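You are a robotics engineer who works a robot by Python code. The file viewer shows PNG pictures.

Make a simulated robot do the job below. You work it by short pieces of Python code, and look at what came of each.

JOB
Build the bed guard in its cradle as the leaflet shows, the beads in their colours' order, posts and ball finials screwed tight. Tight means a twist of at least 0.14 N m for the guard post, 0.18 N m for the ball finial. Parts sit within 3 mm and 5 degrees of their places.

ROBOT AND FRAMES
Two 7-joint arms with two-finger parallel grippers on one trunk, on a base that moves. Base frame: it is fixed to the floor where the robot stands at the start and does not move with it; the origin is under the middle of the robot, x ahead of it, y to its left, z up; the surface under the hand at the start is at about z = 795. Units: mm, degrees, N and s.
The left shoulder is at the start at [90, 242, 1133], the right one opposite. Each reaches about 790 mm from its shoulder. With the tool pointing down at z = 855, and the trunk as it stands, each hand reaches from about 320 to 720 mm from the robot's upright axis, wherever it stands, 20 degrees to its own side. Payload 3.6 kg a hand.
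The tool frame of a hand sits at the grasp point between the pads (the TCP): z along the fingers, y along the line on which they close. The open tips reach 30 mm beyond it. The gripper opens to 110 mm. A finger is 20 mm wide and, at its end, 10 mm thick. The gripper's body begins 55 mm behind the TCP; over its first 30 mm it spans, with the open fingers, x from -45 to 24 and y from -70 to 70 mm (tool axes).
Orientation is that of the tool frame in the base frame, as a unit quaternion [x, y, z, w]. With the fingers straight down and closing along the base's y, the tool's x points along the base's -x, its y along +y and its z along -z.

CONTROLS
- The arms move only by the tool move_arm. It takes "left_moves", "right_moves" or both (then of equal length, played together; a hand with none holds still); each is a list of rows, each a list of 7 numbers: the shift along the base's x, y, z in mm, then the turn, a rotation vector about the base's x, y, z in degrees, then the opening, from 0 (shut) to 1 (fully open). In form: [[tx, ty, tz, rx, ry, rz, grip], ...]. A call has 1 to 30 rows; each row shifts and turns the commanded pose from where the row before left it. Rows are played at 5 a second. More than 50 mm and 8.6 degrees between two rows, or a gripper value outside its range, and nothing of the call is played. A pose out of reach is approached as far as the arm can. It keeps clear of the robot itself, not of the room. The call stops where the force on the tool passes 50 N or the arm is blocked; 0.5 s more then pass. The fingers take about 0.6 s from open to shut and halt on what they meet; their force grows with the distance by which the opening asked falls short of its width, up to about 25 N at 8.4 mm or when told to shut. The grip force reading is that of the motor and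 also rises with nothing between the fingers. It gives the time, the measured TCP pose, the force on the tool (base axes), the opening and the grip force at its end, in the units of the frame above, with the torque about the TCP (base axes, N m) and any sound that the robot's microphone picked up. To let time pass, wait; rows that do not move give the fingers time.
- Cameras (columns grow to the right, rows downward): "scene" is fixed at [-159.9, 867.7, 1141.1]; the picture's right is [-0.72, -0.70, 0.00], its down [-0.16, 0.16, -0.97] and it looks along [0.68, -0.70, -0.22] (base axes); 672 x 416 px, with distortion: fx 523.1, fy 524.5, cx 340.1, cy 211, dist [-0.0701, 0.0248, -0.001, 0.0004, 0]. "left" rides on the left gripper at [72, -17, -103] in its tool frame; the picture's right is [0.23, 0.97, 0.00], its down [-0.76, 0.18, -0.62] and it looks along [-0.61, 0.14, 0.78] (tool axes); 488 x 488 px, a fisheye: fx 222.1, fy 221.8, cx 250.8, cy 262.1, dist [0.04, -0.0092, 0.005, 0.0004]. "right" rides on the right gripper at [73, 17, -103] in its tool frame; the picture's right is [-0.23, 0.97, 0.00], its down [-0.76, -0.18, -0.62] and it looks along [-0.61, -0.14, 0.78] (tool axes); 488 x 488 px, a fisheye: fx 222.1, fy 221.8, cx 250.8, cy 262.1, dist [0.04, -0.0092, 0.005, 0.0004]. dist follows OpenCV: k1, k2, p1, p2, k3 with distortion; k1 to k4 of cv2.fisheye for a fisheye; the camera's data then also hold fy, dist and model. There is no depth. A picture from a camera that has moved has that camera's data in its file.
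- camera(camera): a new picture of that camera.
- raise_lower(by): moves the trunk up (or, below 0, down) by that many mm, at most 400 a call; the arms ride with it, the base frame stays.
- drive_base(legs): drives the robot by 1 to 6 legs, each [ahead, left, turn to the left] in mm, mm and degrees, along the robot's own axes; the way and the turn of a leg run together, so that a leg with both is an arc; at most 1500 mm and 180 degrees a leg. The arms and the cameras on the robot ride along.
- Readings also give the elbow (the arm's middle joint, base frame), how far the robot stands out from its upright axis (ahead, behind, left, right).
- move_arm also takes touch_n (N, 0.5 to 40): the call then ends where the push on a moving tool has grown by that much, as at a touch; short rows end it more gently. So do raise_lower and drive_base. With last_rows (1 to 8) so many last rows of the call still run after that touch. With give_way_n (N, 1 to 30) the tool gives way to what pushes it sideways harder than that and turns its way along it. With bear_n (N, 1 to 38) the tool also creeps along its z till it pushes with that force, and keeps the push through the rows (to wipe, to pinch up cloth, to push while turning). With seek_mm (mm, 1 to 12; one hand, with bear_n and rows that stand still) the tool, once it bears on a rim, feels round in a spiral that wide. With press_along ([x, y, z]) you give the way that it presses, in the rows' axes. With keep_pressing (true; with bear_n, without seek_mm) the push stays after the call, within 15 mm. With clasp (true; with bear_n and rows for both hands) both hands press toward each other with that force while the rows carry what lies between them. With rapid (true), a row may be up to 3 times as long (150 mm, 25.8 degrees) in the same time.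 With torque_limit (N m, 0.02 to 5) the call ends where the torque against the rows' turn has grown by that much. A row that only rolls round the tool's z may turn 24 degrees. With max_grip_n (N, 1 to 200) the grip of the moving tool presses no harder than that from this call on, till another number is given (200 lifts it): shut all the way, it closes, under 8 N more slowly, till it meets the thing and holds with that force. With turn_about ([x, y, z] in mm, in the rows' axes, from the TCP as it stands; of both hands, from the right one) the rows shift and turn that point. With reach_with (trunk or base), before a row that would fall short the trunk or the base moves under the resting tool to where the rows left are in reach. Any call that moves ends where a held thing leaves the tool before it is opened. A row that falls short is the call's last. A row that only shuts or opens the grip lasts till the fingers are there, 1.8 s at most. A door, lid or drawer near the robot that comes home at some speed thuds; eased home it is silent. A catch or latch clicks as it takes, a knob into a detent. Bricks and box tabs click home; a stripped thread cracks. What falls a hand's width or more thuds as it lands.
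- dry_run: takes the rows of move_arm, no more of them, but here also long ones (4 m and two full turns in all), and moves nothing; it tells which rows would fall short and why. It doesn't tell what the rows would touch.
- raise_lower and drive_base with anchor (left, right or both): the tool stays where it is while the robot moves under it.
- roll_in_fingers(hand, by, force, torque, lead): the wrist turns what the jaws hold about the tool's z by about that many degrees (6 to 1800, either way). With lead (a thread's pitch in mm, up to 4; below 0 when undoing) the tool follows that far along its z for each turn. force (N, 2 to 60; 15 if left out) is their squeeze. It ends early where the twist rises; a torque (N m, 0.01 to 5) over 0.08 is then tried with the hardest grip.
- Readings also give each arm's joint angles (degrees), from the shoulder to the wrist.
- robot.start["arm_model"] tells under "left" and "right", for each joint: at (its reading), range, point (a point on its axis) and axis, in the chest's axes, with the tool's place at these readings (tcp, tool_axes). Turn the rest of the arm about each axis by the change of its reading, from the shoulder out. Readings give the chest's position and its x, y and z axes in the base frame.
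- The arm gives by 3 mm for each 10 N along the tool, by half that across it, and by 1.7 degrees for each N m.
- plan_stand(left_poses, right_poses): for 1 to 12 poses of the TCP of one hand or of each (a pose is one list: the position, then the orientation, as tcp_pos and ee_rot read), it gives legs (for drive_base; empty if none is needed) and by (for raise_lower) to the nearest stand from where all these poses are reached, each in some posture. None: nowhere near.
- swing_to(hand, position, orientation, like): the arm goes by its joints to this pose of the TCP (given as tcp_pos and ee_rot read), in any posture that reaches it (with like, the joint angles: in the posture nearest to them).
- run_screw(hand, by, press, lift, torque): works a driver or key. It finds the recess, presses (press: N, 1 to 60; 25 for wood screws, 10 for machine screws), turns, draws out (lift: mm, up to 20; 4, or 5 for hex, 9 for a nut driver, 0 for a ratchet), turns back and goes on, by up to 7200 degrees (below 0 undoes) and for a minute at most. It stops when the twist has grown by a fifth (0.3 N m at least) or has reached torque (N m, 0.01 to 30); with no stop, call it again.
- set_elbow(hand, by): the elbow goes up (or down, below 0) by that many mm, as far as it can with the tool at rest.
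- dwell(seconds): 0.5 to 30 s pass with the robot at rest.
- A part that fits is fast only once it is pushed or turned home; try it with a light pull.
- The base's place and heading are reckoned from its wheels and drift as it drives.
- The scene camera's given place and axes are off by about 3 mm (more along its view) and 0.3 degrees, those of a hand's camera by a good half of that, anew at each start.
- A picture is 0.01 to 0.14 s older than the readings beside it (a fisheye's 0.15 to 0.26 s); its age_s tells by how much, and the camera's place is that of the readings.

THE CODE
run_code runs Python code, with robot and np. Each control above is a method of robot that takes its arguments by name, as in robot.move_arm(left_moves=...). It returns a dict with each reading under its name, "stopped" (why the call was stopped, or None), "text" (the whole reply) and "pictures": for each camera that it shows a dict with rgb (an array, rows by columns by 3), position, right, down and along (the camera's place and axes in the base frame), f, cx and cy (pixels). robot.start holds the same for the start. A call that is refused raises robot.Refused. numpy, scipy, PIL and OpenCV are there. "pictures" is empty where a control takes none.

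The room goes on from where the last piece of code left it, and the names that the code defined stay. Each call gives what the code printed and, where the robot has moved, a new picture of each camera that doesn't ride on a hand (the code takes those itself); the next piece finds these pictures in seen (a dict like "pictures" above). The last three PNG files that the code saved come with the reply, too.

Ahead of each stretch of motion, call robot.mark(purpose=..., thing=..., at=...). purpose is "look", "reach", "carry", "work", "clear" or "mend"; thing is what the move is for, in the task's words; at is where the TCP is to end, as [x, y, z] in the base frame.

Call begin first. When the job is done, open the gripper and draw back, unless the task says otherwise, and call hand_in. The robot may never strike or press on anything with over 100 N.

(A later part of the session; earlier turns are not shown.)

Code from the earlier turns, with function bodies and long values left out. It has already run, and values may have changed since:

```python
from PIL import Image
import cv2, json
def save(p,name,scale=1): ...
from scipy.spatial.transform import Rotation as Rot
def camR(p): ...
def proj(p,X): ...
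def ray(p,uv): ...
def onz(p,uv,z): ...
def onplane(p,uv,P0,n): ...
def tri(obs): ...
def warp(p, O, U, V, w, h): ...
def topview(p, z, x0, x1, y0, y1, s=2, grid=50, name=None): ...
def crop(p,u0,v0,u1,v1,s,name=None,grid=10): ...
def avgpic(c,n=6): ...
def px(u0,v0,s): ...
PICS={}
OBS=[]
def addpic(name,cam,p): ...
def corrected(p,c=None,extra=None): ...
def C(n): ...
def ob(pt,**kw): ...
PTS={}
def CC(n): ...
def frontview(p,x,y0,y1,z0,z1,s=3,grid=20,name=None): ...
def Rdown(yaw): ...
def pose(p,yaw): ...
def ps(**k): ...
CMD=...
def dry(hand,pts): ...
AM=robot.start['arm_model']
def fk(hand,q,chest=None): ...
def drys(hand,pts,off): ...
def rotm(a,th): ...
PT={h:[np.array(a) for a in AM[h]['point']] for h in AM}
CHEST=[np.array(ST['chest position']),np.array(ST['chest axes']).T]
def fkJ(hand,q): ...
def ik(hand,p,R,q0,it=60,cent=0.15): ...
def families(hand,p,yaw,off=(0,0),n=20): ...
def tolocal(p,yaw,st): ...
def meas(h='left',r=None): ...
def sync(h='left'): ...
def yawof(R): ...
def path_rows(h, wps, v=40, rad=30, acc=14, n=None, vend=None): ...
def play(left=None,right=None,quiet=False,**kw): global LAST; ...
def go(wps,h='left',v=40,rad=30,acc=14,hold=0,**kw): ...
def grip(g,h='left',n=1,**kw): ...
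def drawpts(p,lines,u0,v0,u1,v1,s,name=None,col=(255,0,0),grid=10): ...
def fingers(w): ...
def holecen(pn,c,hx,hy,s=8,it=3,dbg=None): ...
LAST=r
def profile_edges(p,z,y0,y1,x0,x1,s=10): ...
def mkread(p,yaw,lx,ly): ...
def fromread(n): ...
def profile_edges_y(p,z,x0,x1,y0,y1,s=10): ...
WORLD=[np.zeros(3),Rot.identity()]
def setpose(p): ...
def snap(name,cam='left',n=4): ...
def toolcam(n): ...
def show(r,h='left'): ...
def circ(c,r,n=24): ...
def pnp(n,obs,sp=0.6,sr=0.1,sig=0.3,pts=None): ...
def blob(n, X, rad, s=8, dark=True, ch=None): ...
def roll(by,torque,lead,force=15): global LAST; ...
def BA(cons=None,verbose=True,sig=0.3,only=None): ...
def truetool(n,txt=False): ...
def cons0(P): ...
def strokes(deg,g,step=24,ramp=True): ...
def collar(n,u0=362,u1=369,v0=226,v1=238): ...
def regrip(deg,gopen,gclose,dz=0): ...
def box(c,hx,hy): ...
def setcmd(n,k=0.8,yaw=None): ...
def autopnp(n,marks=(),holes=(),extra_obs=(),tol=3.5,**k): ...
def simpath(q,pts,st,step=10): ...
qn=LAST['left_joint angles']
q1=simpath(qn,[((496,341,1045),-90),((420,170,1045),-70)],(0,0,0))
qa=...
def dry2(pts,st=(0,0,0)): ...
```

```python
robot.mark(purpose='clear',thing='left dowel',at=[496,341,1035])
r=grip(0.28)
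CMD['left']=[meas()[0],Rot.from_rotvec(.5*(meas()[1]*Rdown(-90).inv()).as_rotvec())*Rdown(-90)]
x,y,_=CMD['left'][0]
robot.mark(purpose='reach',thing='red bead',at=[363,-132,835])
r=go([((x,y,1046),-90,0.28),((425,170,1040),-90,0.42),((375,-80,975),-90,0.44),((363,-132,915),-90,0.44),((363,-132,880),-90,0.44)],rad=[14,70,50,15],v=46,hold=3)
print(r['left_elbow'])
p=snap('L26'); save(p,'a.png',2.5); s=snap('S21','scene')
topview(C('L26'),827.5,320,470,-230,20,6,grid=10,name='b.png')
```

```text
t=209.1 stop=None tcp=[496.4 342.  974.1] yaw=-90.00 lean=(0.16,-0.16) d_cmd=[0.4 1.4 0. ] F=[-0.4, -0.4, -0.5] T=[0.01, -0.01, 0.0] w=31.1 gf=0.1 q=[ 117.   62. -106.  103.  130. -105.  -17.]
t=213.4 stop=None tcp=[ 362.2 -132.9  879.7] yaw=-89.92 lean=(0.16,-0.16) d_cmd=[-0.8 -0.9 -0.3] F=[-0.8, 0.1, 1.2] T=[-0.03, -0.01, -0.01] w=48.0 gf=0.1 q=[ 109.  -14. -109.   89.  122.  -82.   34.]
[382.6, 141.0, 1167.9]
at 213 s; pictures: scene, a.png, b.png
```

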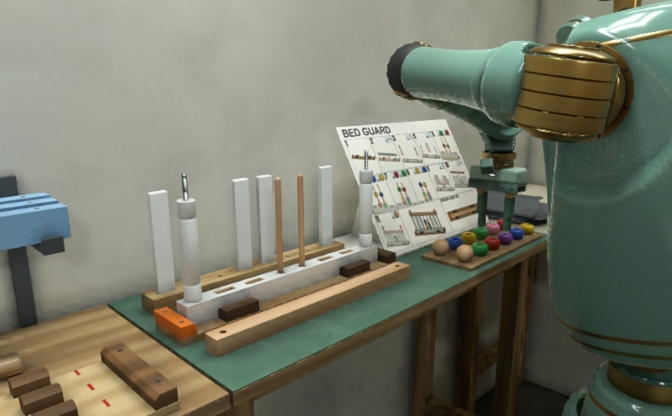

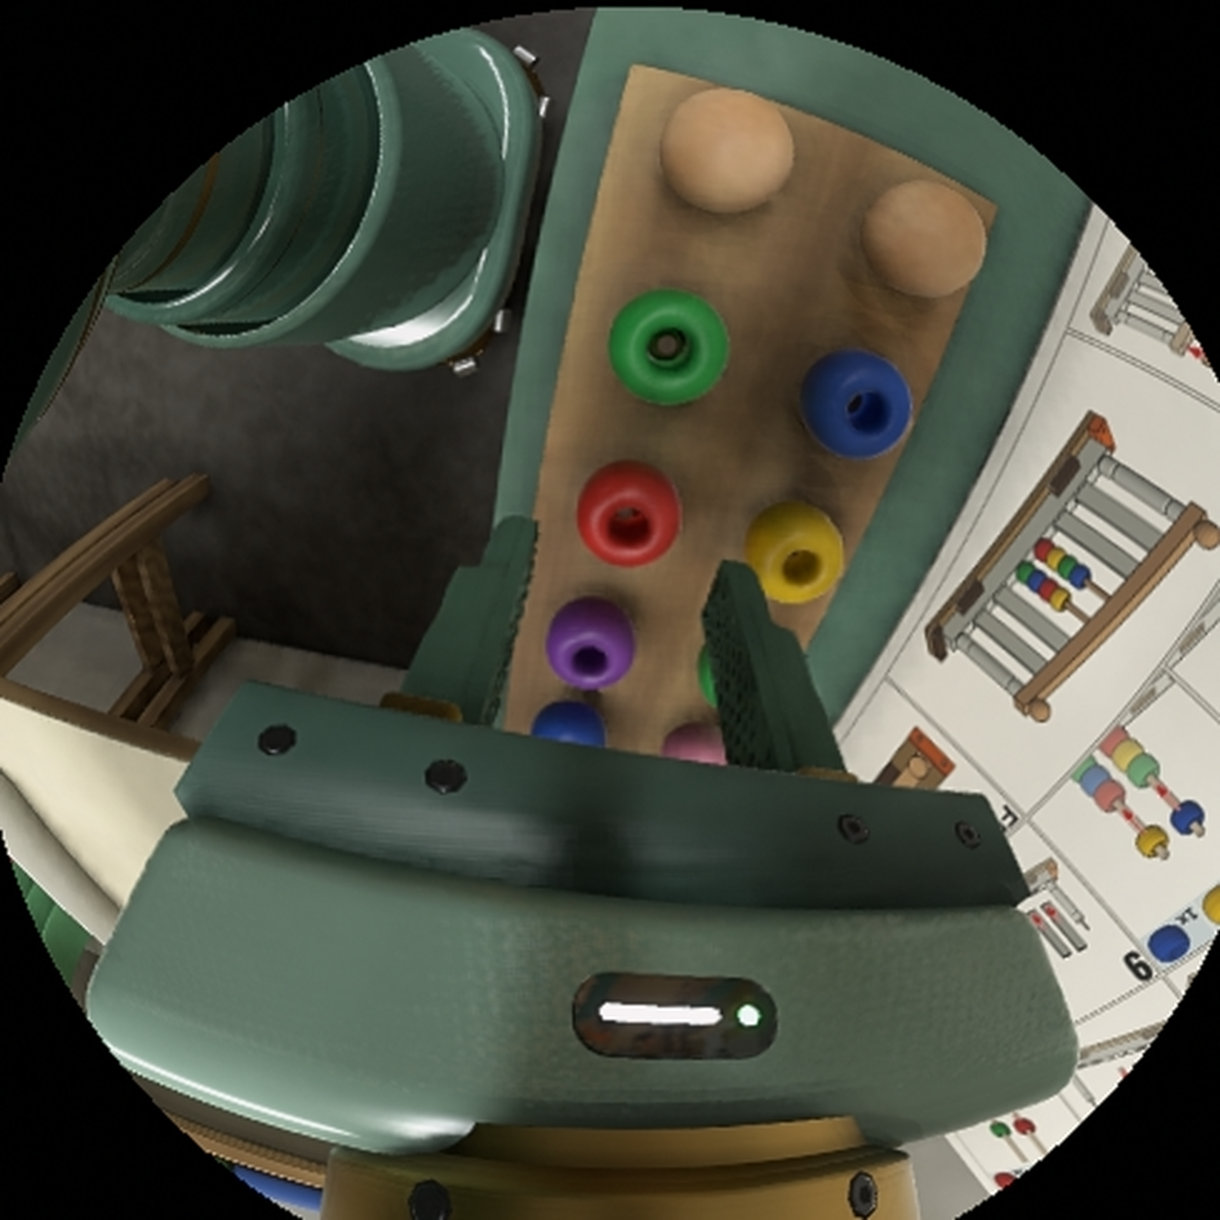

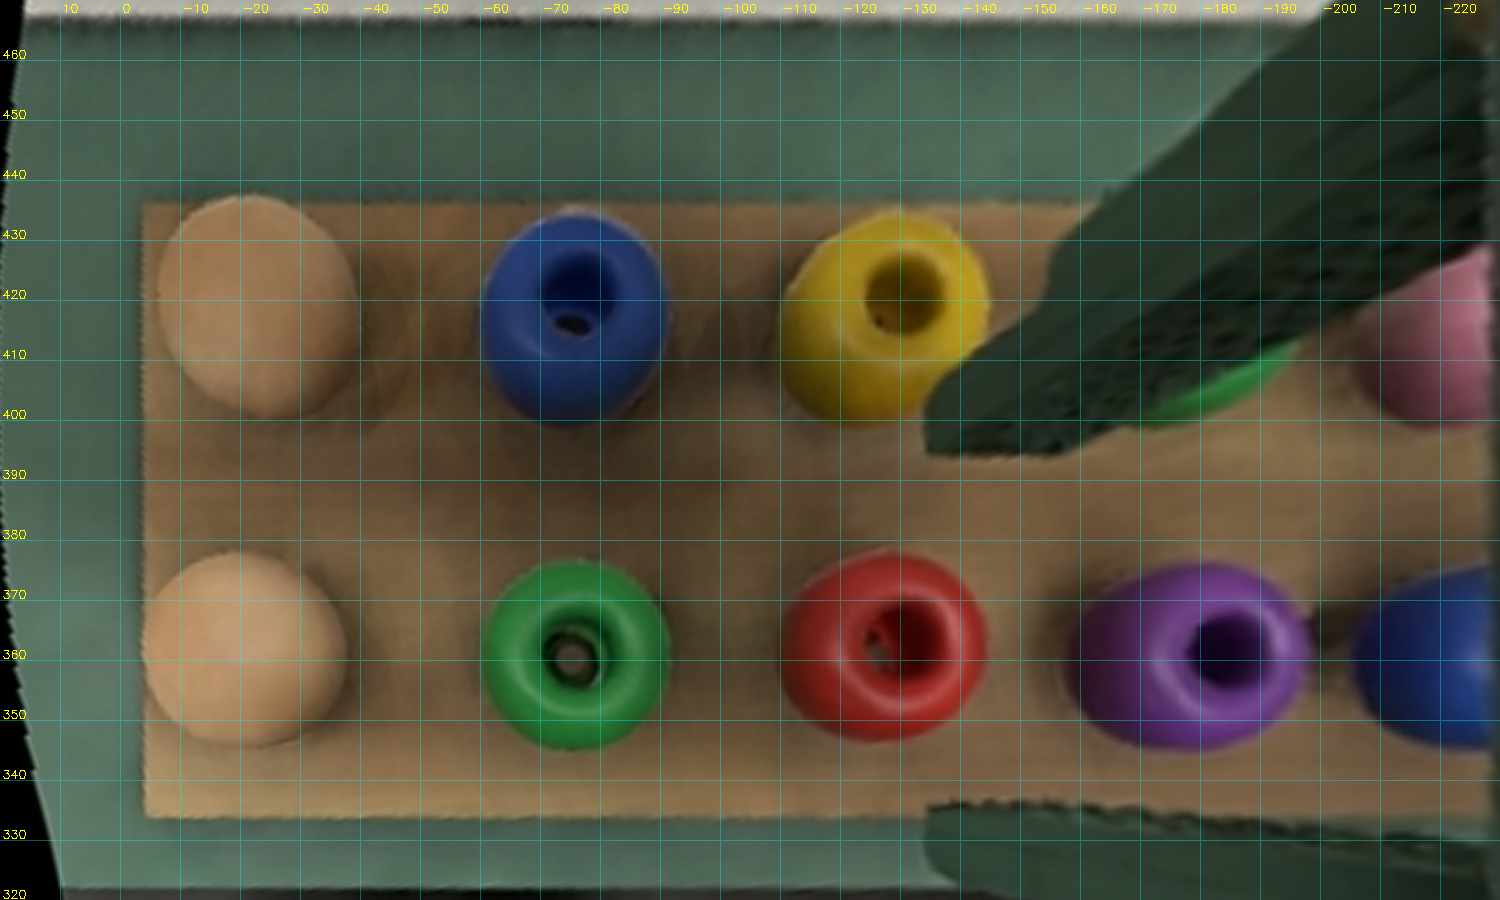

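```python
def vview(p,X,half=26,s=6):
    d=np.array(X,float)-p['position']; D=np.linalg.norm(d); d/=D; u=np.cross(p['down'],d); u/=np.linalg.norm(u); v=np.cross(d,u)
    w=int(2*half*s)+1; return warp(p,np.array(X)-half*u-half*v,u/s,v/s,w,w),u,v
def beadcen(p,X,dbg=None):
    X=np.array(X,float); z=X[2]
    for _ in range(2):
        im,u,v=vview(p,X); f=im.astype(float)+4; ch=f/f.sum(2,keepdims=True); w=len(im); j,i=np.mgrid[:w,:w]; rr=np.hypot(i-w//2,j-w//2)/6
        c=np.median(ch[(rr>10)&(rr<13)],0); d=np.linalg.norm(ch-c,axis=2); bg=np.percentile(d[(rr>20)&(rr<24)],25)
        m=((d<bg*.55)&(rr<21)).astype(np.uint8); m=cv2.morphologyEx(m,cv2.MORPH_OPEN,np.ones((7,7),np.uint8))
        cs,_=cv2.findContours(m,cv2.RETR_EXTERNAL,cv2.CHAIN_APPROX_NONE); cn=cv2.convexHull(max(cs,key=cv2.contourArea)); M=cv2.moments(cn)
        Y=X+(M['m10']/M['m00']-w//2)/6*u+(M['m01']/M['m00']-w//2)/6*v; X=onz(p,proj(p,Y),z)
    if dbg is not None: im=im.copy(); cv2.polylines(im,[cn],True,(255,255,255),1); dbg.append(im)
    return X,2*np.sqrt(M['m00']/np.pi)/6
dbg=[]
for k in('r1','g1','b2','pu'):
    X,d=beadcen(C('L26'),PTS['bead_'+k],dbg); print(k,np.round(X,1),round(d,1),np.round(PTS['bead_'+k],1))
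    ob('bead_'+k,L26=proj(C('L26'),X)); print('   ',np.round(tri([(CC(o[1]),o[2]) for o in OBS if o[0]=='bead_'+k])[0],1))
Image.fromarray(np.hstack(dbg)).save('a.png')
X,_=beadcen(C('L26'),PTS['bead_r1'])
CMD['left']=[PICS['L26']['tool'][0]*.6+CMD['left'][0]*.4,Rdown(-90)]
r=go([((X[0],X[1],835),-90,0.42)],v=20,acc=10,hold=1)
r=grip(0.0,n=2)
p=snap('L27'); crop(p,190,160,310,300,7,'b.png')
```

```text
r1 [ 363.1 -132.   814.9] 33.9 [ 362.9 -132.5  814.9]
    [ 363.  -132.4  814.7]
g1 [361.9 -77.  814.8] 34.2 [361.4 -77.6 814.8]
    [361.5 -77.4 814.5]
b2 [422.2 -76.6 814.9] 33.8 [421.5 -77.6 814.9]
    [421.6 -77.1 815.1]
pu [ 361.4 -187.6  814.9] 33.8 [ 361.  -187.3  814.9]
    [ 361.2 -187.6  814.7]
t=215.4 stop=None tcp=[ 362.5 -131.5  834. ] yaw=-89.84 lean=(-0.08,-0.08) d_cmd=[-0.6  0.5 -1. ] F=[-0.3, 0.1, -0.1] T=[0.01, 0.01, 0.01] w=46.2 gf=0.1 q=[ 103.  -15. -113.   87.  116.  -78.   33.]
t=216.1 stop=None tcp=[ 362.5 -131.5  833.9] yaw=-89.84 lean=(-0.08,-0.08) d_cmd=[-0.6  0.5 -1.1] F=[0.2, -0.5, 1.1] T=[0.0, 0.03, 0.0] w=32.3 gf=25.2 q=[ 103.  -15. -113.   87.  116.  -78.   33.]
at 216 s; pictures: scene, a.png, b.png
```

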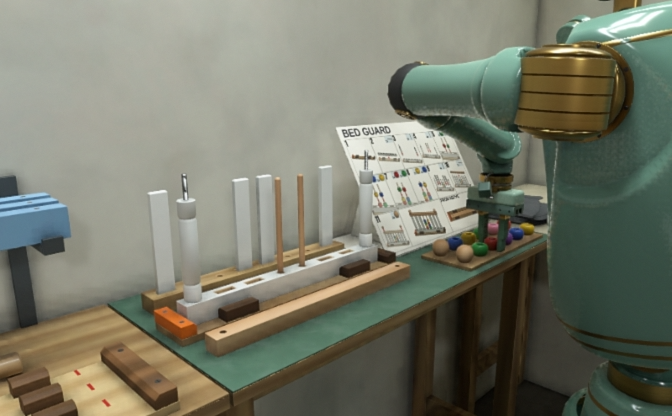

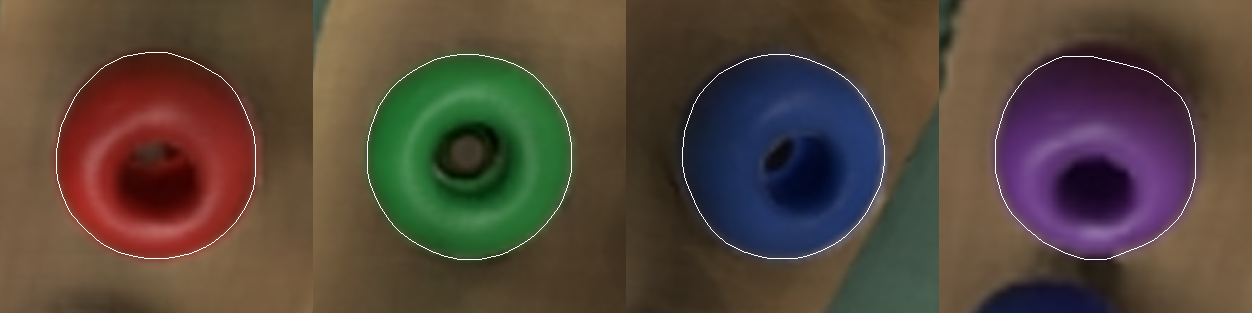

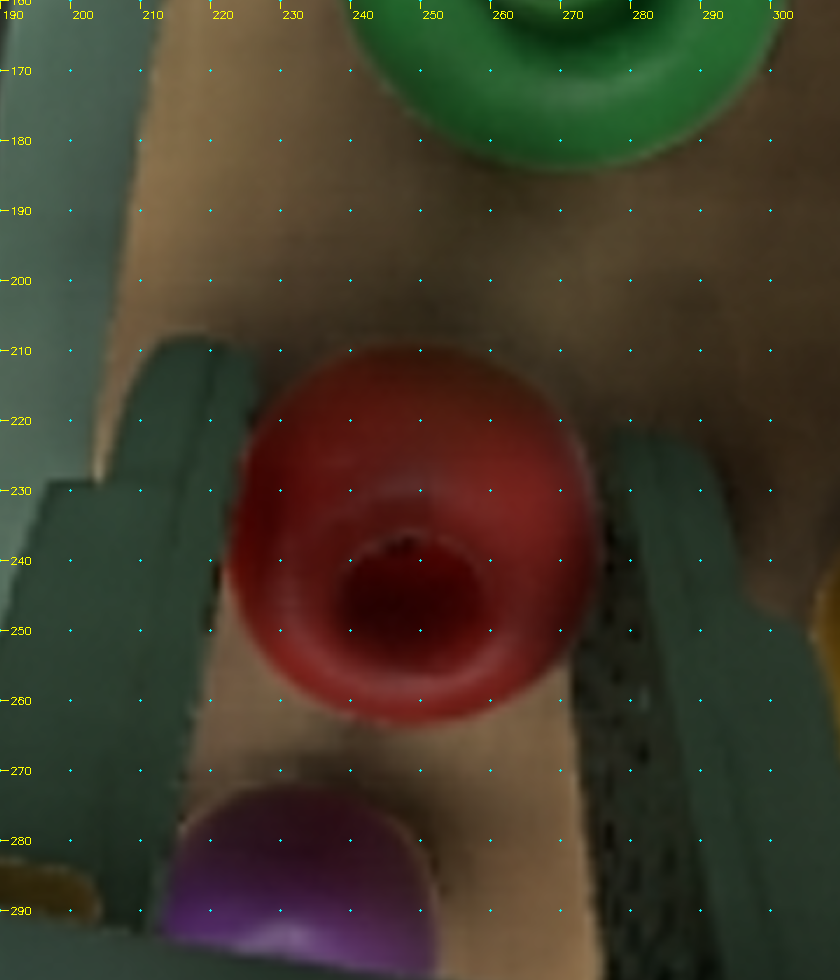

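```python
robot.mark(purpose='carry',thing='red bead',at=[496.3,341.9,948])
x,y,_=CMD['left'][0]
r=go([((x,y,880),-90),((385,-50,985),-90),((432,170,1062),-90),((496.3,341.9,1072),-90)],rad=[22,50,70],v=46,hold=3)
p=snap('L28'); s=snap('S22','scene')
autopnp('L28',('t_L','oscr1','oscr2'),('g_s1','g_s2'),sp=.7,sr=.12)
def dow(x,y): return [circ((x,y,998.6),4.8),circ((x,y,839.1),4.8)]
a=drawpts(CC('L28'),dow(496.3,341.9)+dow(496.1,294.1),205,130,295,290,7)
b=drawpts(C('S22'),dow(496.3,341.9)+dow(496.1,294.1),255,140,320,280,8)
Image.fromarray(np.hstack([a,b])).save('a.png')
```

```text
t=220.2 stop=None tcp=[ 496.6  343.5 1071.2] yaw=-89.84 lean=(-0.08,-0.08) d_cmd=[ 0.3  1.6 -0.8] F=[0.1, -0.1, -0.6] T=[-0.04, -0.03, 0.01] w=32.3 gf=24.9 q=[ 130.   59. -106.   98.  147. -120.  -11.]
['t_L', 'oscr1', 'oscr2', 'g_s1', 'g_s2']
L28 extra [ 0.1   0.76 -0.04  0.04  0.02 -0.07] res [[0.1, -0.2], [0.1, -0.1], [0.1, -0.1], [-0.1, 0.3], [-0.1, 0.2]]
  true tcp [ 496.8  342.9 1071.8] shift [ 0.2 -0.6  0.6] lean [-0.04 -0.12]
at 220 s; pictures: scene, a.png
```

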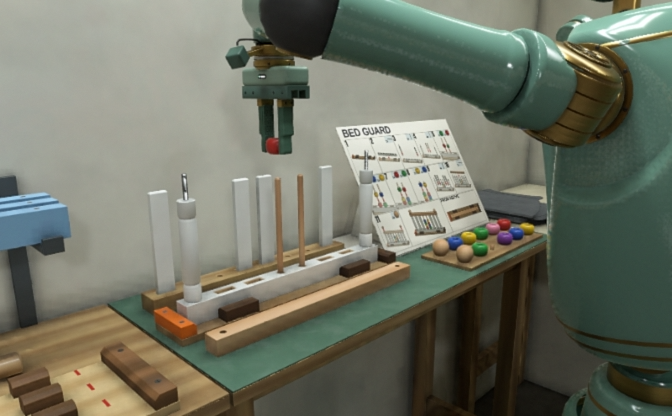

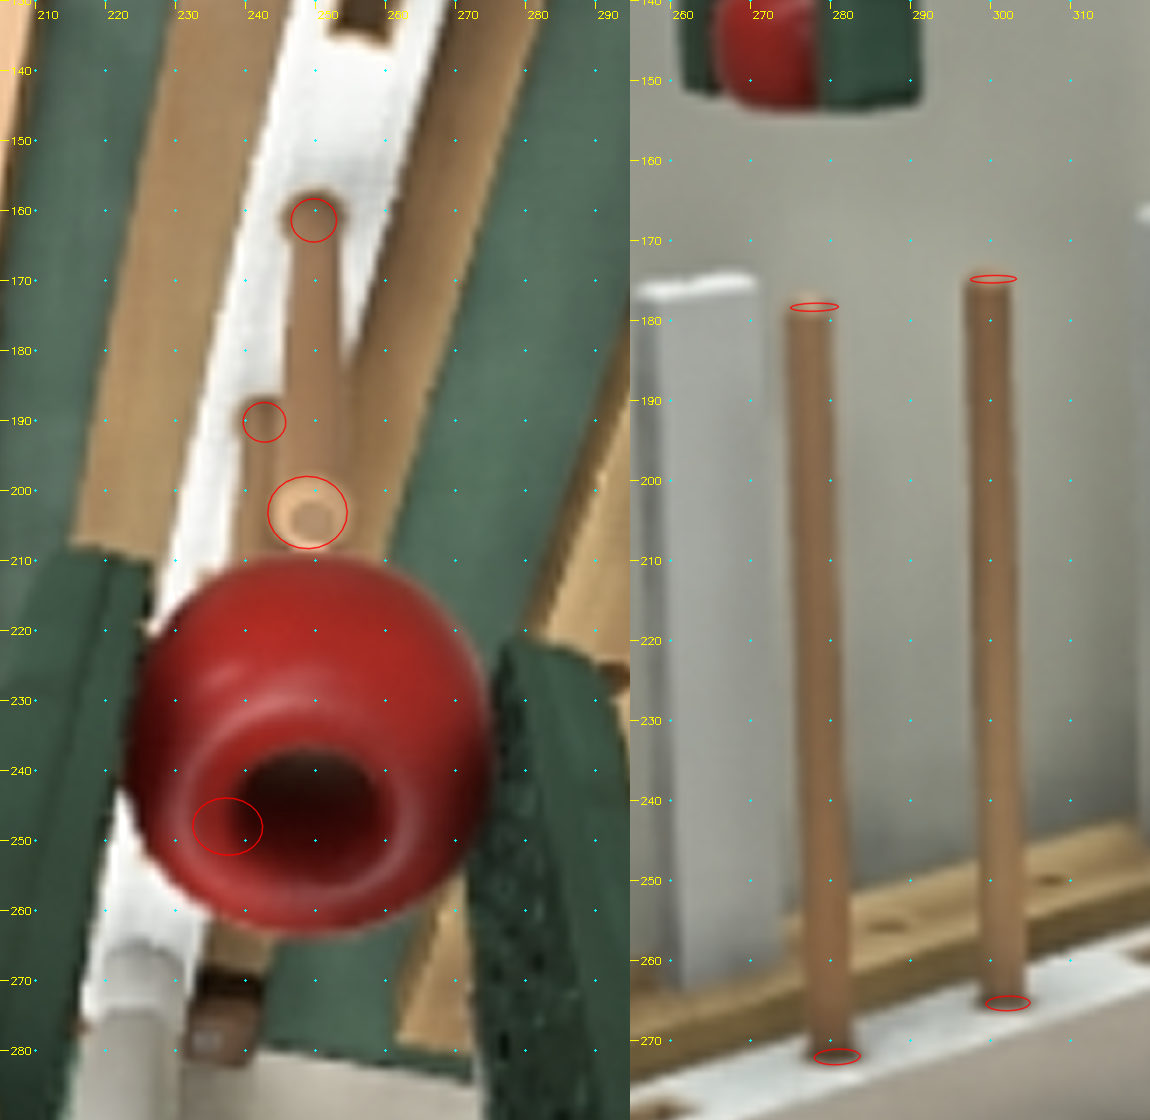

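```python
CMD['left'][0]=CMD['left'][0]*.5+truetool('L28')[0]*.5
r=go([((496.6,342.7,1038),-90)],v=18,acc=10)
r=play(left=[[0,0,-4,0,0,0,0]]*3+[[0,0,-5,0,0,0,0]]*15,touch_n=5)
p=snap('L29'); s=snap('S23','scene'); crop(s,240,130,330,290,7,'b.png',grid=0)
```

```text
t=221.4 stop=None tcp=[ 497.9  343.8 1038.2] yaw=-89.84 lean=(-0.08,-0.08) d_cmd=[1.3 1.1 0.2] F=[-0.7, 0.1, -0.1] T=[0.02, -0.02, 0.0] w=32.3 gf=25.3 q=[ 126.   61. -106.  100.  141. -115.  -13.]
t=225.5 stop=None tcp=[497.4 344.3 949.7] yaw=-89.84 lean=(-0.08,-0.08) d_cmd=[ 0.8  1.6 -1.3] F=[0.2, 0.5, 0.0] T=[0.03, 0.0, 0.03] w=32.3 gf=25.1 q=[ 115.   62. -107.  103.  126. -101.  -19.]
at 225 s; pictures: scene, b.png
```

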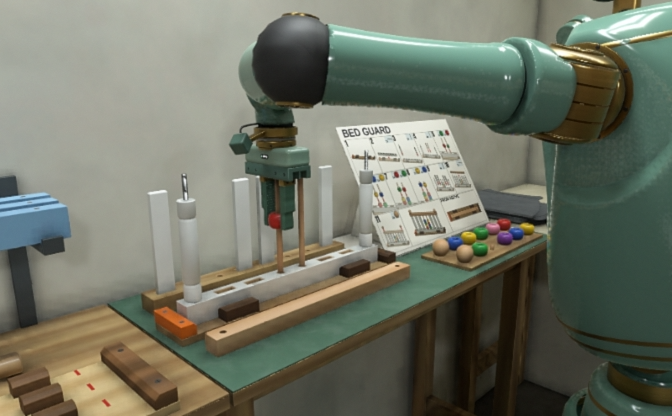

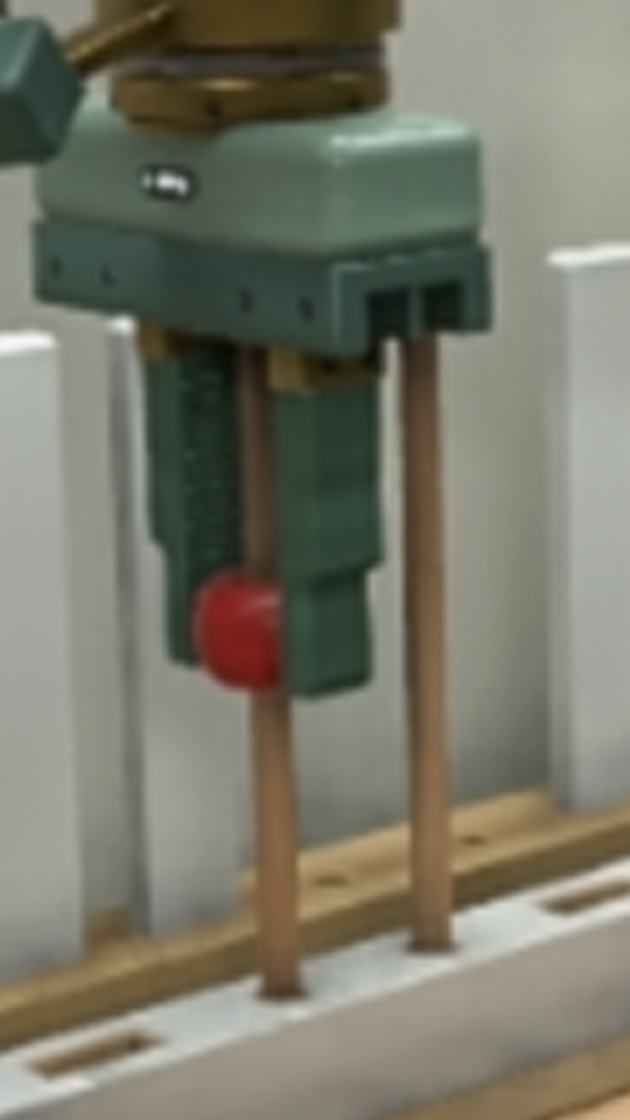

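```python
def release_bead(name):
    robot.mark(purpose='clear',thing=name,at=[float(CMD['left'][0][0]),float(CMD['left'][0][1])-30,1040])
    return grip(0.42,n=2)
def fetch_bead(name,X,W=None):
    W=W or (lambda p:np.array(p,float)); x,y,z=CMD['left'][0]
    robot.mark(purpose='reach',thing=name,at=list(map(float,W((X[0],X[1],835)))))
    mid=(X[0]*.6+425*.4,X[1]+min(70,(170-X[1])*.3),965)
    r=go([((x,y-18,1044),YW),(W((425,170,1038)),YW),(W(mid),YW),(W((X[0],X[1],900)),YW),(W((X[0],X[1],835)),YW)],rad=[22,70,50,30],v=47,acc=15,hold=2)
    print('elbow',r['left_elbow']); return r
YW=-90
r=release_bead('red bead')
CMD['left'][0]=CMD['left'][0]+np.array([.5,.8,-.5])
X=np.array([361.6,-77.2,814.8]); r=fetch_bead('green bead',X)
p=snap('L30'); s=snap('S24','scene'); dbg=[]
Xb,d=beadcen(C('L30'),X,dbg); print(np.round(Xb,1),d,np.round(Xb-PICS['L30']['tool'][0],1))
crop(s,240,160,330,290,7,'b.png',grid=0); crop(p,190,160,310,300,5,'a.png')
```

```text
t=226.2 stop=None tcp=[497.4 341.8 950.7] yaw=-89.84 lean=(-0.08,-0.08) d_cmd=[ 0.8 -0.9 -0.3] F=[-0.8, -0.1, 0.2] T=[0.03, 0.0, 0.02] w=46.8 gf=0.0 q=[ 115.   62. -107.  103.  127. -101.  -19.]
t=230.2 stop=None tcp=[363.3 -76.1 834.9] yaw=-90.16 lean=(-0.08,-0.08) d_cmd=[ 1.7  1.1 -0.1] F=[0.2, 0.7, -0.1] T=[-0.01, -0.04, -0.01] w=46.8 gf=0.1 q=[ 103.   -5. -113.   99.  111.  -79.   36.]
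elbow [396.9, 186.3, 1141.2]
[363.6 -77.3 814.8] 33.78130118473859 [  0.3  -1.2 -20.1]
at 230 s; pictures: scene, b.png, a.png
```

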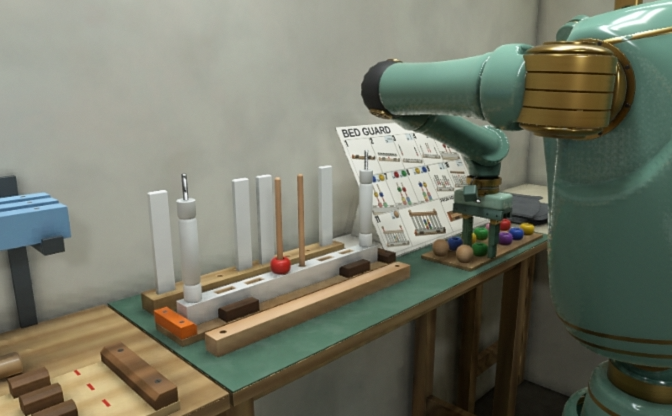

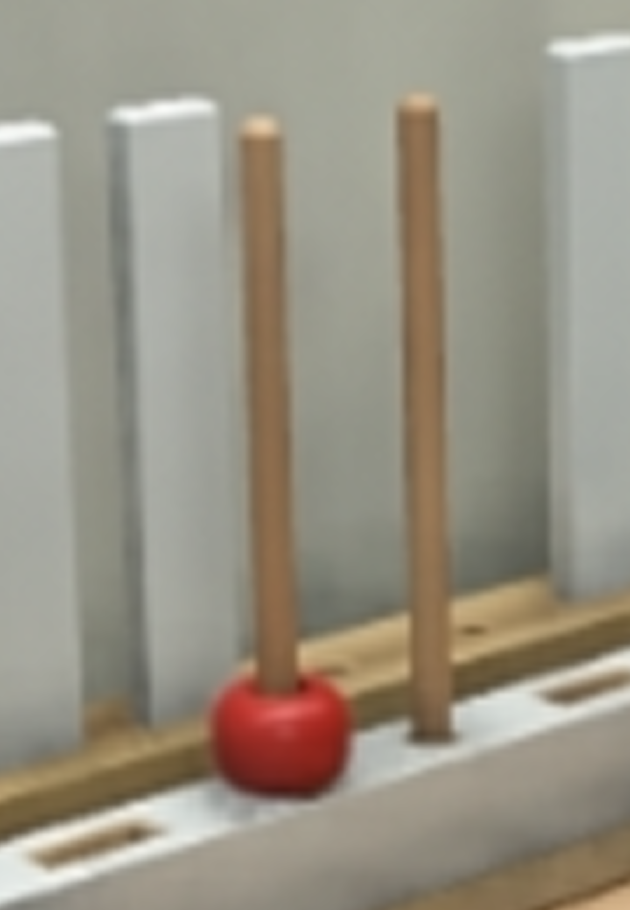

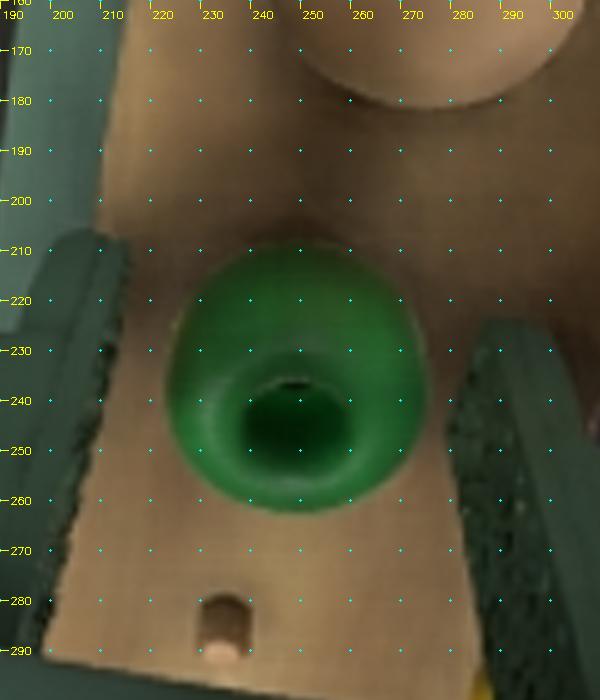

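```python
DOW={'L':np.array([496.6,342.2]),'R':np.array([496.4,294.5])}
def carry_bead(name,side,off,W=None,zh=1042):
    W=W or (lambda p:np.array(p,float)); x,y,z=CMD['left'][0]; d=DOW[side]-np.array([0,off])
    robot.mark(purpose='carry',thing=name,at=list(map(float,W((d[0],d[1],950)))))
    m=WORLD[1].apply([x,y,z])+WORLD[0]
    mid=(m[0]*.6+425*.4,m[1]+min(80,(170-m[1])*.3),985)
    return go([((x,y,885),YW),(W(mid),YW),(W((432,170,1052)),YW),(W((d[0],d[1],1056)),YW),(W((d[0],d[1],zh)),YW)],rad=[25,50,60,12],v=47,acc=15,hold=3)
def check_bead(side,n):
    p=snap('L%d'%n); s=snap('S%d'%(n+100),'scene')
    autopnp('L%d'%n,('t_L','oscr1','oscr2','t_R'),('g_s1','g_s2'),sp=.9,sr=.12)
    t,R=truetool('L%d'%n); dbg=[]
    X,d=beadcen(CC('L%d'%n),t+R.apply([0,0,BZ]),dbg); print('bead',np.round(X,1),round(d,1),'to dowel',np.round(DOW[side]-X[:2],1))
    q=DOW[side]
    a=drawpts(CC('L%d'%n),dow(*q)+[circ((X[0],X[1],X[2]+12),6.5)],205,140,295,280,6)
    u,v=proj(C('S%d'%(n+100)),(q[0],q[1],1000)); u=int(u); v=int(v)
    b=drawpts(C('S%d'%(n+100)),dow(*q)+[circ((q[0],q[1],X[2]),17),[(q[0],q[1],950),(q[0],q[1],1050)]],u-30,v-35,u+30,v+35,12)
    Image.fromarray(np.hstack([a,b])).save('a.png'); return DOW[side]-X[:2]
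r=grip(0.0,n=2); BZ=20.0
r=carry_bead('green bead','R',-1.0)
e=check_bead('R',31)
```

```text
t=231.0 stop=None tcp=[363.4 -75.9 834.9] yaw=-90.16 lean=(-0.08,-0.08) d_cmd=[ 1.8  1.3 -0.1] F=[0.8, -0.7, 1.3] T=[0.01, -0.02, -0.02] w=31.5 gf=25.0 q=[ 103.   -5. -113.   99.  111.  -79.   36.]
t=234.7 stop=None tcp=[ 493.8  295.2 1044.8] yaw=-90.16 lean=(-0.08,-0.08) d_cmd=[-2.6 -0.3  2.8] F=[0.2, -0.1, -0.2] T=[-0.04, -0.04, 0.04] w=31.5 gf=24.5 q=[ 126.   56. -104.  103.  143. -115.   -6.]
['t_L', 't_R', 'g_s1', 'g_s2']
L31 extra [ 0.43 -0.88  0.97  0.01 -0.09  0.  ] res [[-0.2, 0.7], [-0.0, -0.2], [0.2, -0.1], [0.1, -0.2]]
  true tcp [ 494.4  295.4 1043.5] shift [ 0.6  0.2 -1.3] lean [ 0.01 -0.11]
bead [ 494.4  294.  1023.5] 33.7 to dowel [2.  0.5]
at 235 s; pictures: scene, a.png
```

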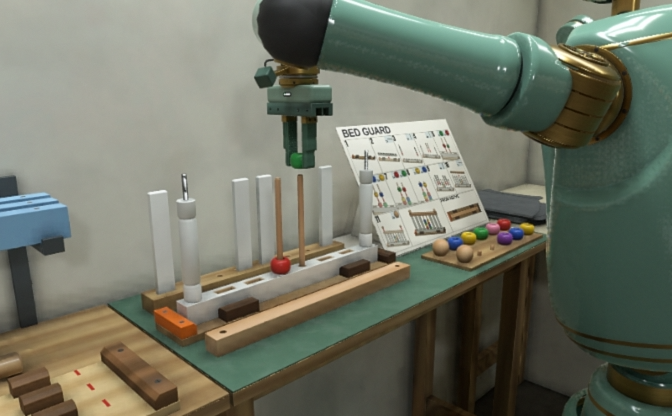

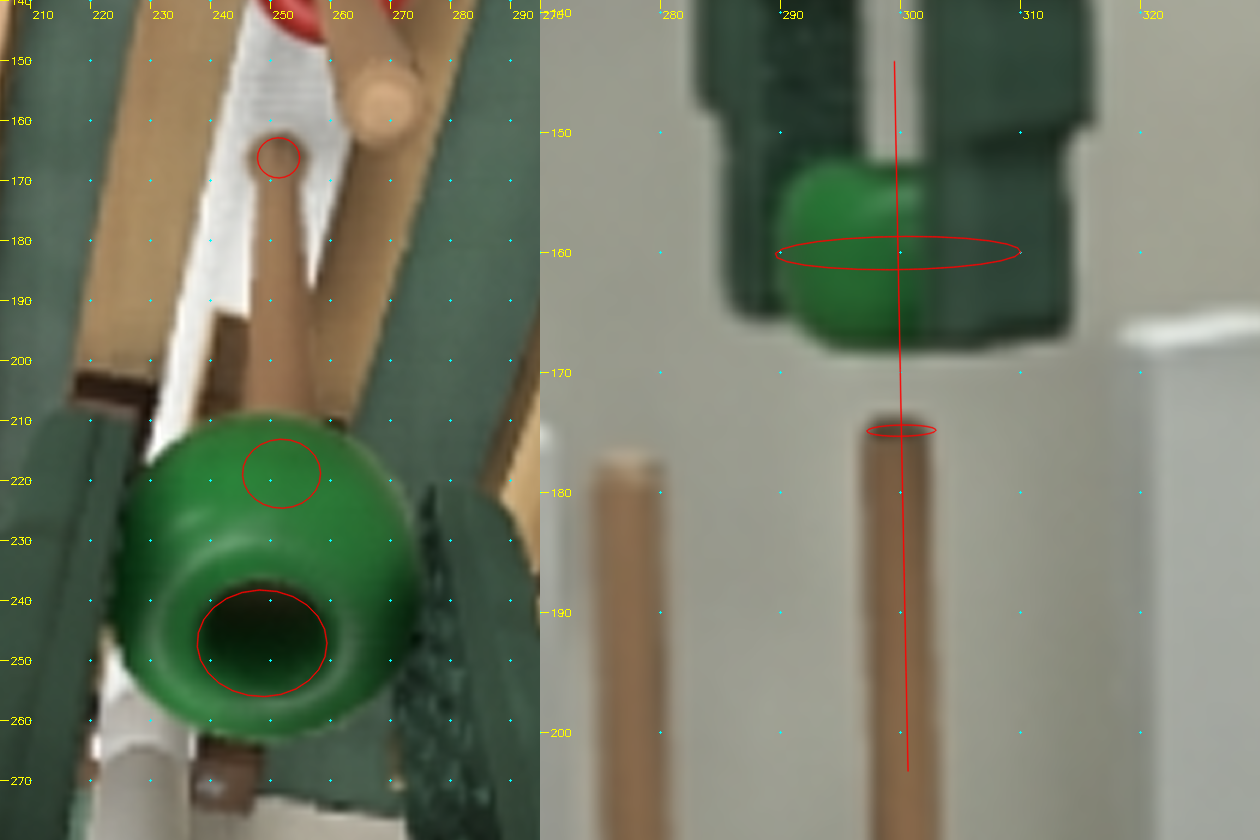

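```python
def thread(e,zend=951.0,k=0.7,z0=None):
    z0=meas()[0][2] if z0 is None else z0; d=WORLD[1].inv().apply([e[0],e[1],0])*k
    tot=z0-zend-8; n=int(np.ceil(tot/5))
    rows=[[float(d[0]),float(d[1]),-4,0,0,0,0],[0,0,-4,0,0,0,0]]+[[0,0,float(-tot/n),0,0,0,0]]*n
    CMD['left'][0]=np.array([CMD['left'][0][0]-d[0],CMD['left'][0][1]-d[1],z0])
    return play(left=rows,touch_n=5)
r=thread(e,z0=1043.8)
if not r['stopped']:
    s=snap('S132','scene'); crop(s,250,140,340,290,6,'b.png',grid=0)
    r=release_bead('green bead')
    X=np.array([421.9,-132.6,814.8]); r=fetch_bead('yellow bead',X)
    p=snap('L32'); Xb,d=beadcen(C('L32'),X); print(np.round(Xb,1),d,np.round(Xb-PICS['L32']['tool'][0],1)); crop(p,190,160,310,300,5,'a.png')
```

```text
t=238.9 stop=None tcp=[497.3 295.3 950.4] yaw=-90.16 lean=(-0.08,-0.08) d_cmd=[ 0.9 -0.2 -0.6] F=[0.1, -0.6, -0.6] T=[0.04, 0.01, -0.02] w=31.5 gf=24.6 q=[ 112.   57. -103.  105.  127. -102.  -11.]
t=239.7 stop=None tcp=[498.4 297.6 950.5] yaw=-90.16 lean=(-0.08,-0.08) d_cmd=[ 2.   2.1 -0.5] F=[-0.5, 0.2, 0.1] T=[-0.01, -0.01, 0.01] w=46.4 gf=0.1 q=[ 112.   57. -103.  105.  127. -102.  -11.]
t=243.6 stop=None tcp=[ 422.8 -132.9  833.1] yaw=-90.16 lean=(-0.16,0.00) d_cmd=[ 0.9 -0.3 -1.9] F=[-0.4, 0.9, -0.6] T=[0.0, -0.01, -0.01] w=46.4 gf=0.1 q=[ 100.  -14. -109.   75.  118.  -84.   23.]
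elbow [385.5, 138.6, 1116.4]
[ 421.9 -134.   814.8] 34.115720935493435 [ -0.9  -1.1 -18.3]
at 244 s; pictures: scene, b.png, a.png
```

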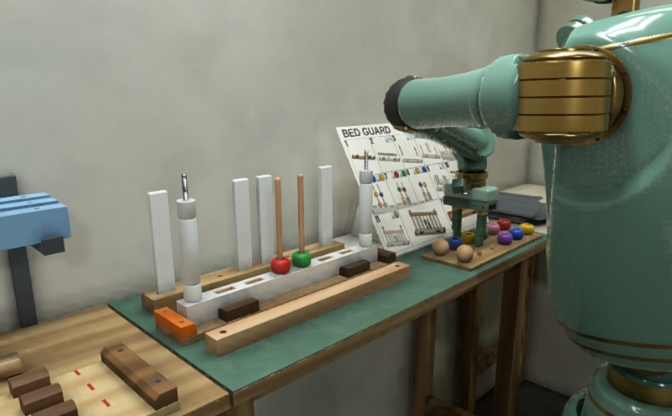

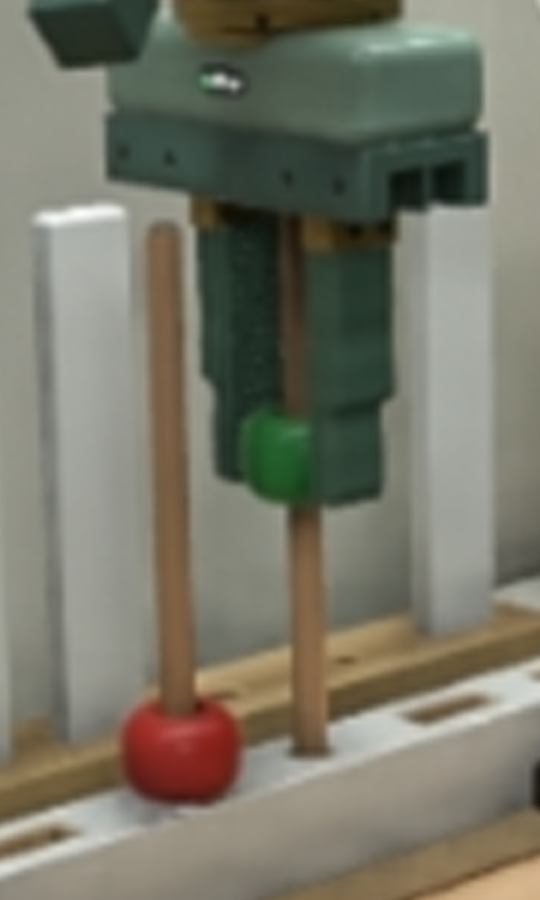

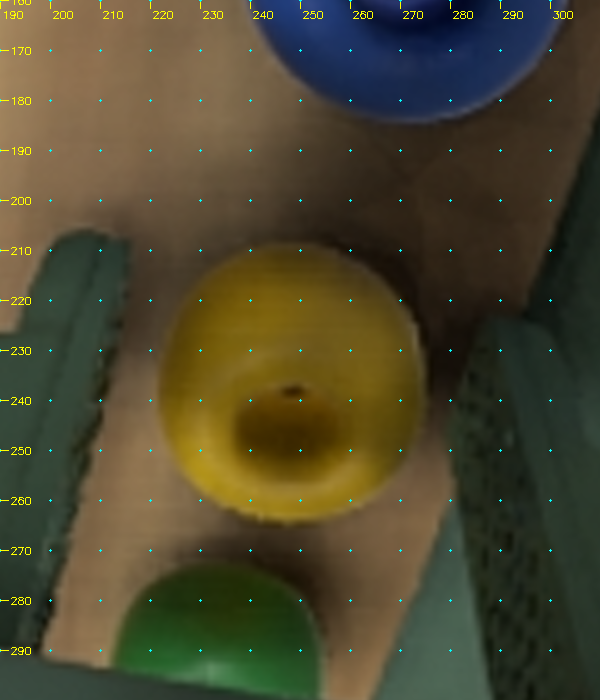

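```python
r=grip(0.0,n=2); BZ=19.0
r=carry_bead('yellow bead','L',-0.8)
e=check_bead('L',33)
```

```text
t=244.4 stop=None tcp=[ 422.9 -132.8  833. ] yaw=-90.16 lean=(-0.16,0.00) d_cmd=[ 1.  -0.2 -2. ] F=[-0.6, 0.5, 0.5] T=[0.0, 0.0, 0.01] w=31.8 gf=24.8 q=[ 100.  -14. -109.   75.  118.  -84.   23.]
t=248.5 stop=None tcp=[ 497.3  343.6 1041.3] yaw=-90.16 lean=(-0.16,0.00) d_cmd=[ 0.7  0.6 -0.7] F=[-0.4, 0.2, -0.9] T=[0.03, 0.03, 0.01] w=31.8 gf=25.1 q=[ 123.   61. -102.  100.  142. -118.  -12.]
['t_L', 'oscr1', 'oscr2', 't_R', 'g_s1', 'g_s2']
L33 extra [-0.79  0.87  0.77  0.    0.2  -0.25] res [[0.0, 0.2], [-0.1, 0.1], [0.3, -0.7], [-0.8, -0.6], [-0.1, 0.4], [0.1, 0.3]]
  true tcp [ 496.4  342.2 1041.2] shift [-0.9 -1.4 -0.1] lean [-0.18 -0.04]
bead [ 496.2  340.8 1022.2] 35.0 to dowel [0.4 1.4]
at 249 s; pictures: scene, a.png
```

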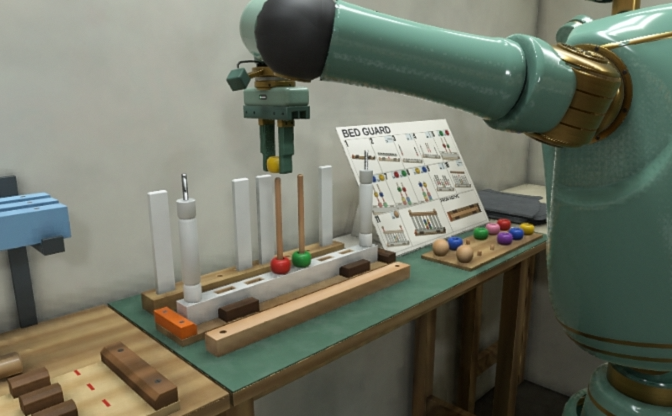

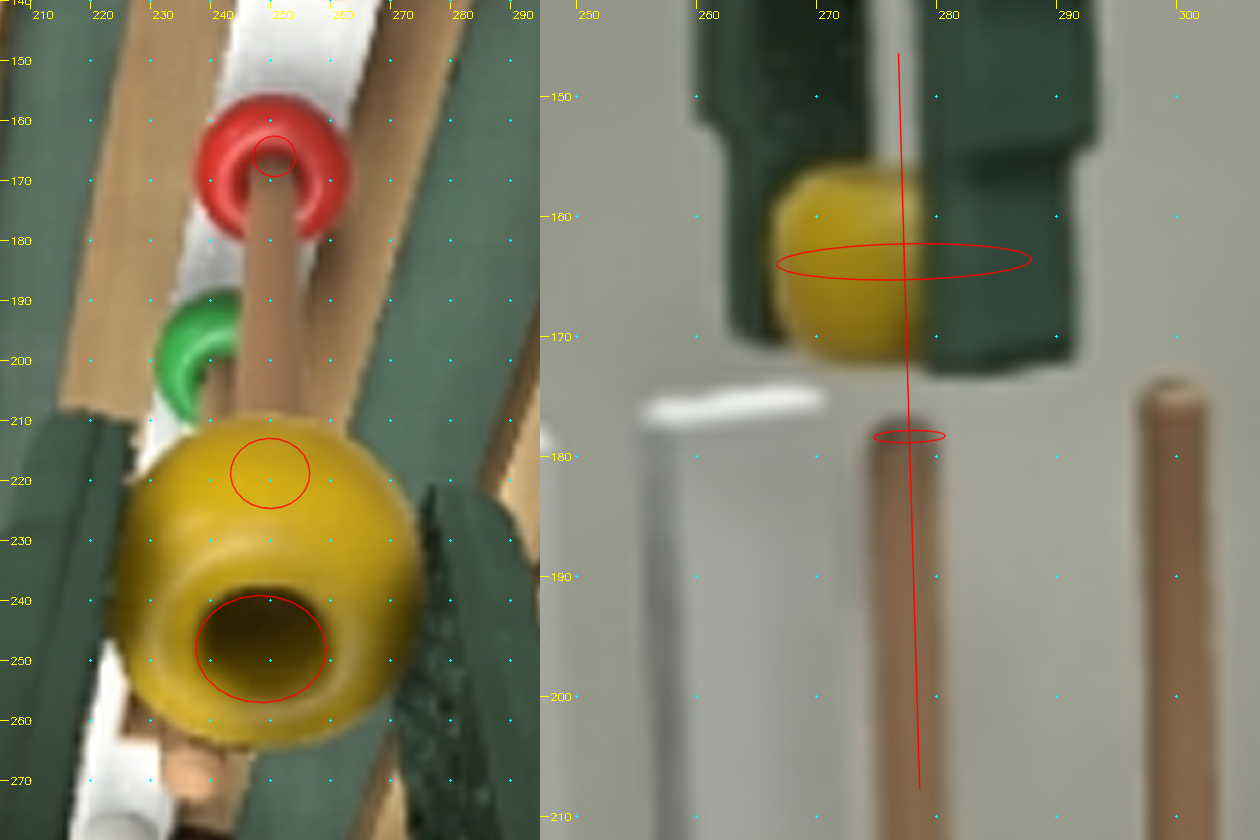

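```python
r=thread(np.array([0.3,0.6]),z0=1041.5)
if not r['stopped']:
    r=release_bead('yellow bead')
    X=np.array([421.7,-77.2,814.8]); r=fetch_bead('blue bead',X)
    p=snap('L34'); Xb,d=beadcen(C('L34'),X); o=Xb-PICS['L34']['tool'][0]; print(np.round(Xb,1),d,np.round(o,1))
    if abs(o[0])<3 and abs(o[1])<3.5:
        r=grip(0.0,n=2); BZ=19.5
        if 30<r['left_gripper_width']<34:
            r=carry_bead('blue bead','R',float(o[1])*.7)
            e=check_bead('R',35)
```

```text
t=252.7 stop=None tcp=[496.9 346.7 951.3] yaw=-90.16 lean=(-0.16,0.00) d_cmd=[0.3 3.7 0.3] F=[-0.1, -0.2, -0.3] T=[-0.02, -0.01, 0.0] w=31.8 gf=24.9 q=[ 110.   63. -100.  103.  126. -105.  -18.]
t=253.5 stop=None tcp=[496.5 346.6 951.4] yaw=-90.32 lean=(-0.16,0.00) d_cmd=[-0.1  3.6  0.4] F=[0.3, 0.5, 0.0] T=[-0.02, -0.05, -0.03] w=46.7 gf=0.0 q=[ 110.   63. -100.  103.  126. -105.  -18.]
t=257.4 stop=None tcp=[422.  -76.4 833.5] yaw=-90.16 lean=(0.00,0.00) d_cmd=[ 0.3  0.8 -1.5] F=[-0.1, 0.9, 1.9] T=[0.05, 0.03, -0.04] w=46.7 gf=0.1 q=[ 100.   -3. -109.   88.  114.  -84.   26.]
elbow [401.6, 199.5, 1117.7]
[421.7 -78.4 814.8] 34.26932507640805 [ -0.3  -2.  -18.7]
t=258.2 stop=None tcp=[421.7 -76.6 833.6] yaw=-90.16 lean=(0.00,0.00) d_cmd=[ 0.   0.6 -1.4] F=[-0.2, 0.2, 1.5] T=[0.0, -0.01, 0.04] w=31.7 gf=25.1 q=[ 100.   -3. -109.   88.  114.  -84.   26.]
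t=261.9 stop=None tcp=[ 498.   298.3 1038.5] yaw=-90.16 lean=(0.00,0.00) d_cmd=[ 1.6  2.4 -3.5] F=[-0.2, 0.4, -0.2] T=[-0.04, -0.03, -0.01] w=31.7 gf=24.8 q=[ 124.   56. -102.  102.  142. -115.   -6.]
['t_L', 't_R', 'g_s1', 'g_s2']
L35 extra [-0.57  0.48  0.85  0.02  0.08 -0.03] res [[0.4, -0.7], [0.2, -0.0], [-0.3, 0.4], [-0.4, 0.2]]
  true tcp [ 497.5  297.2 1038.2] shift [-0.5 -1.1 -0.3] lean [ 0.   -0.03]
bead [ 497.6  294.8 1018.7] 34.4 to dowel [-1.2 -0.3]
at 262 s; pictures: scene, a.png
```

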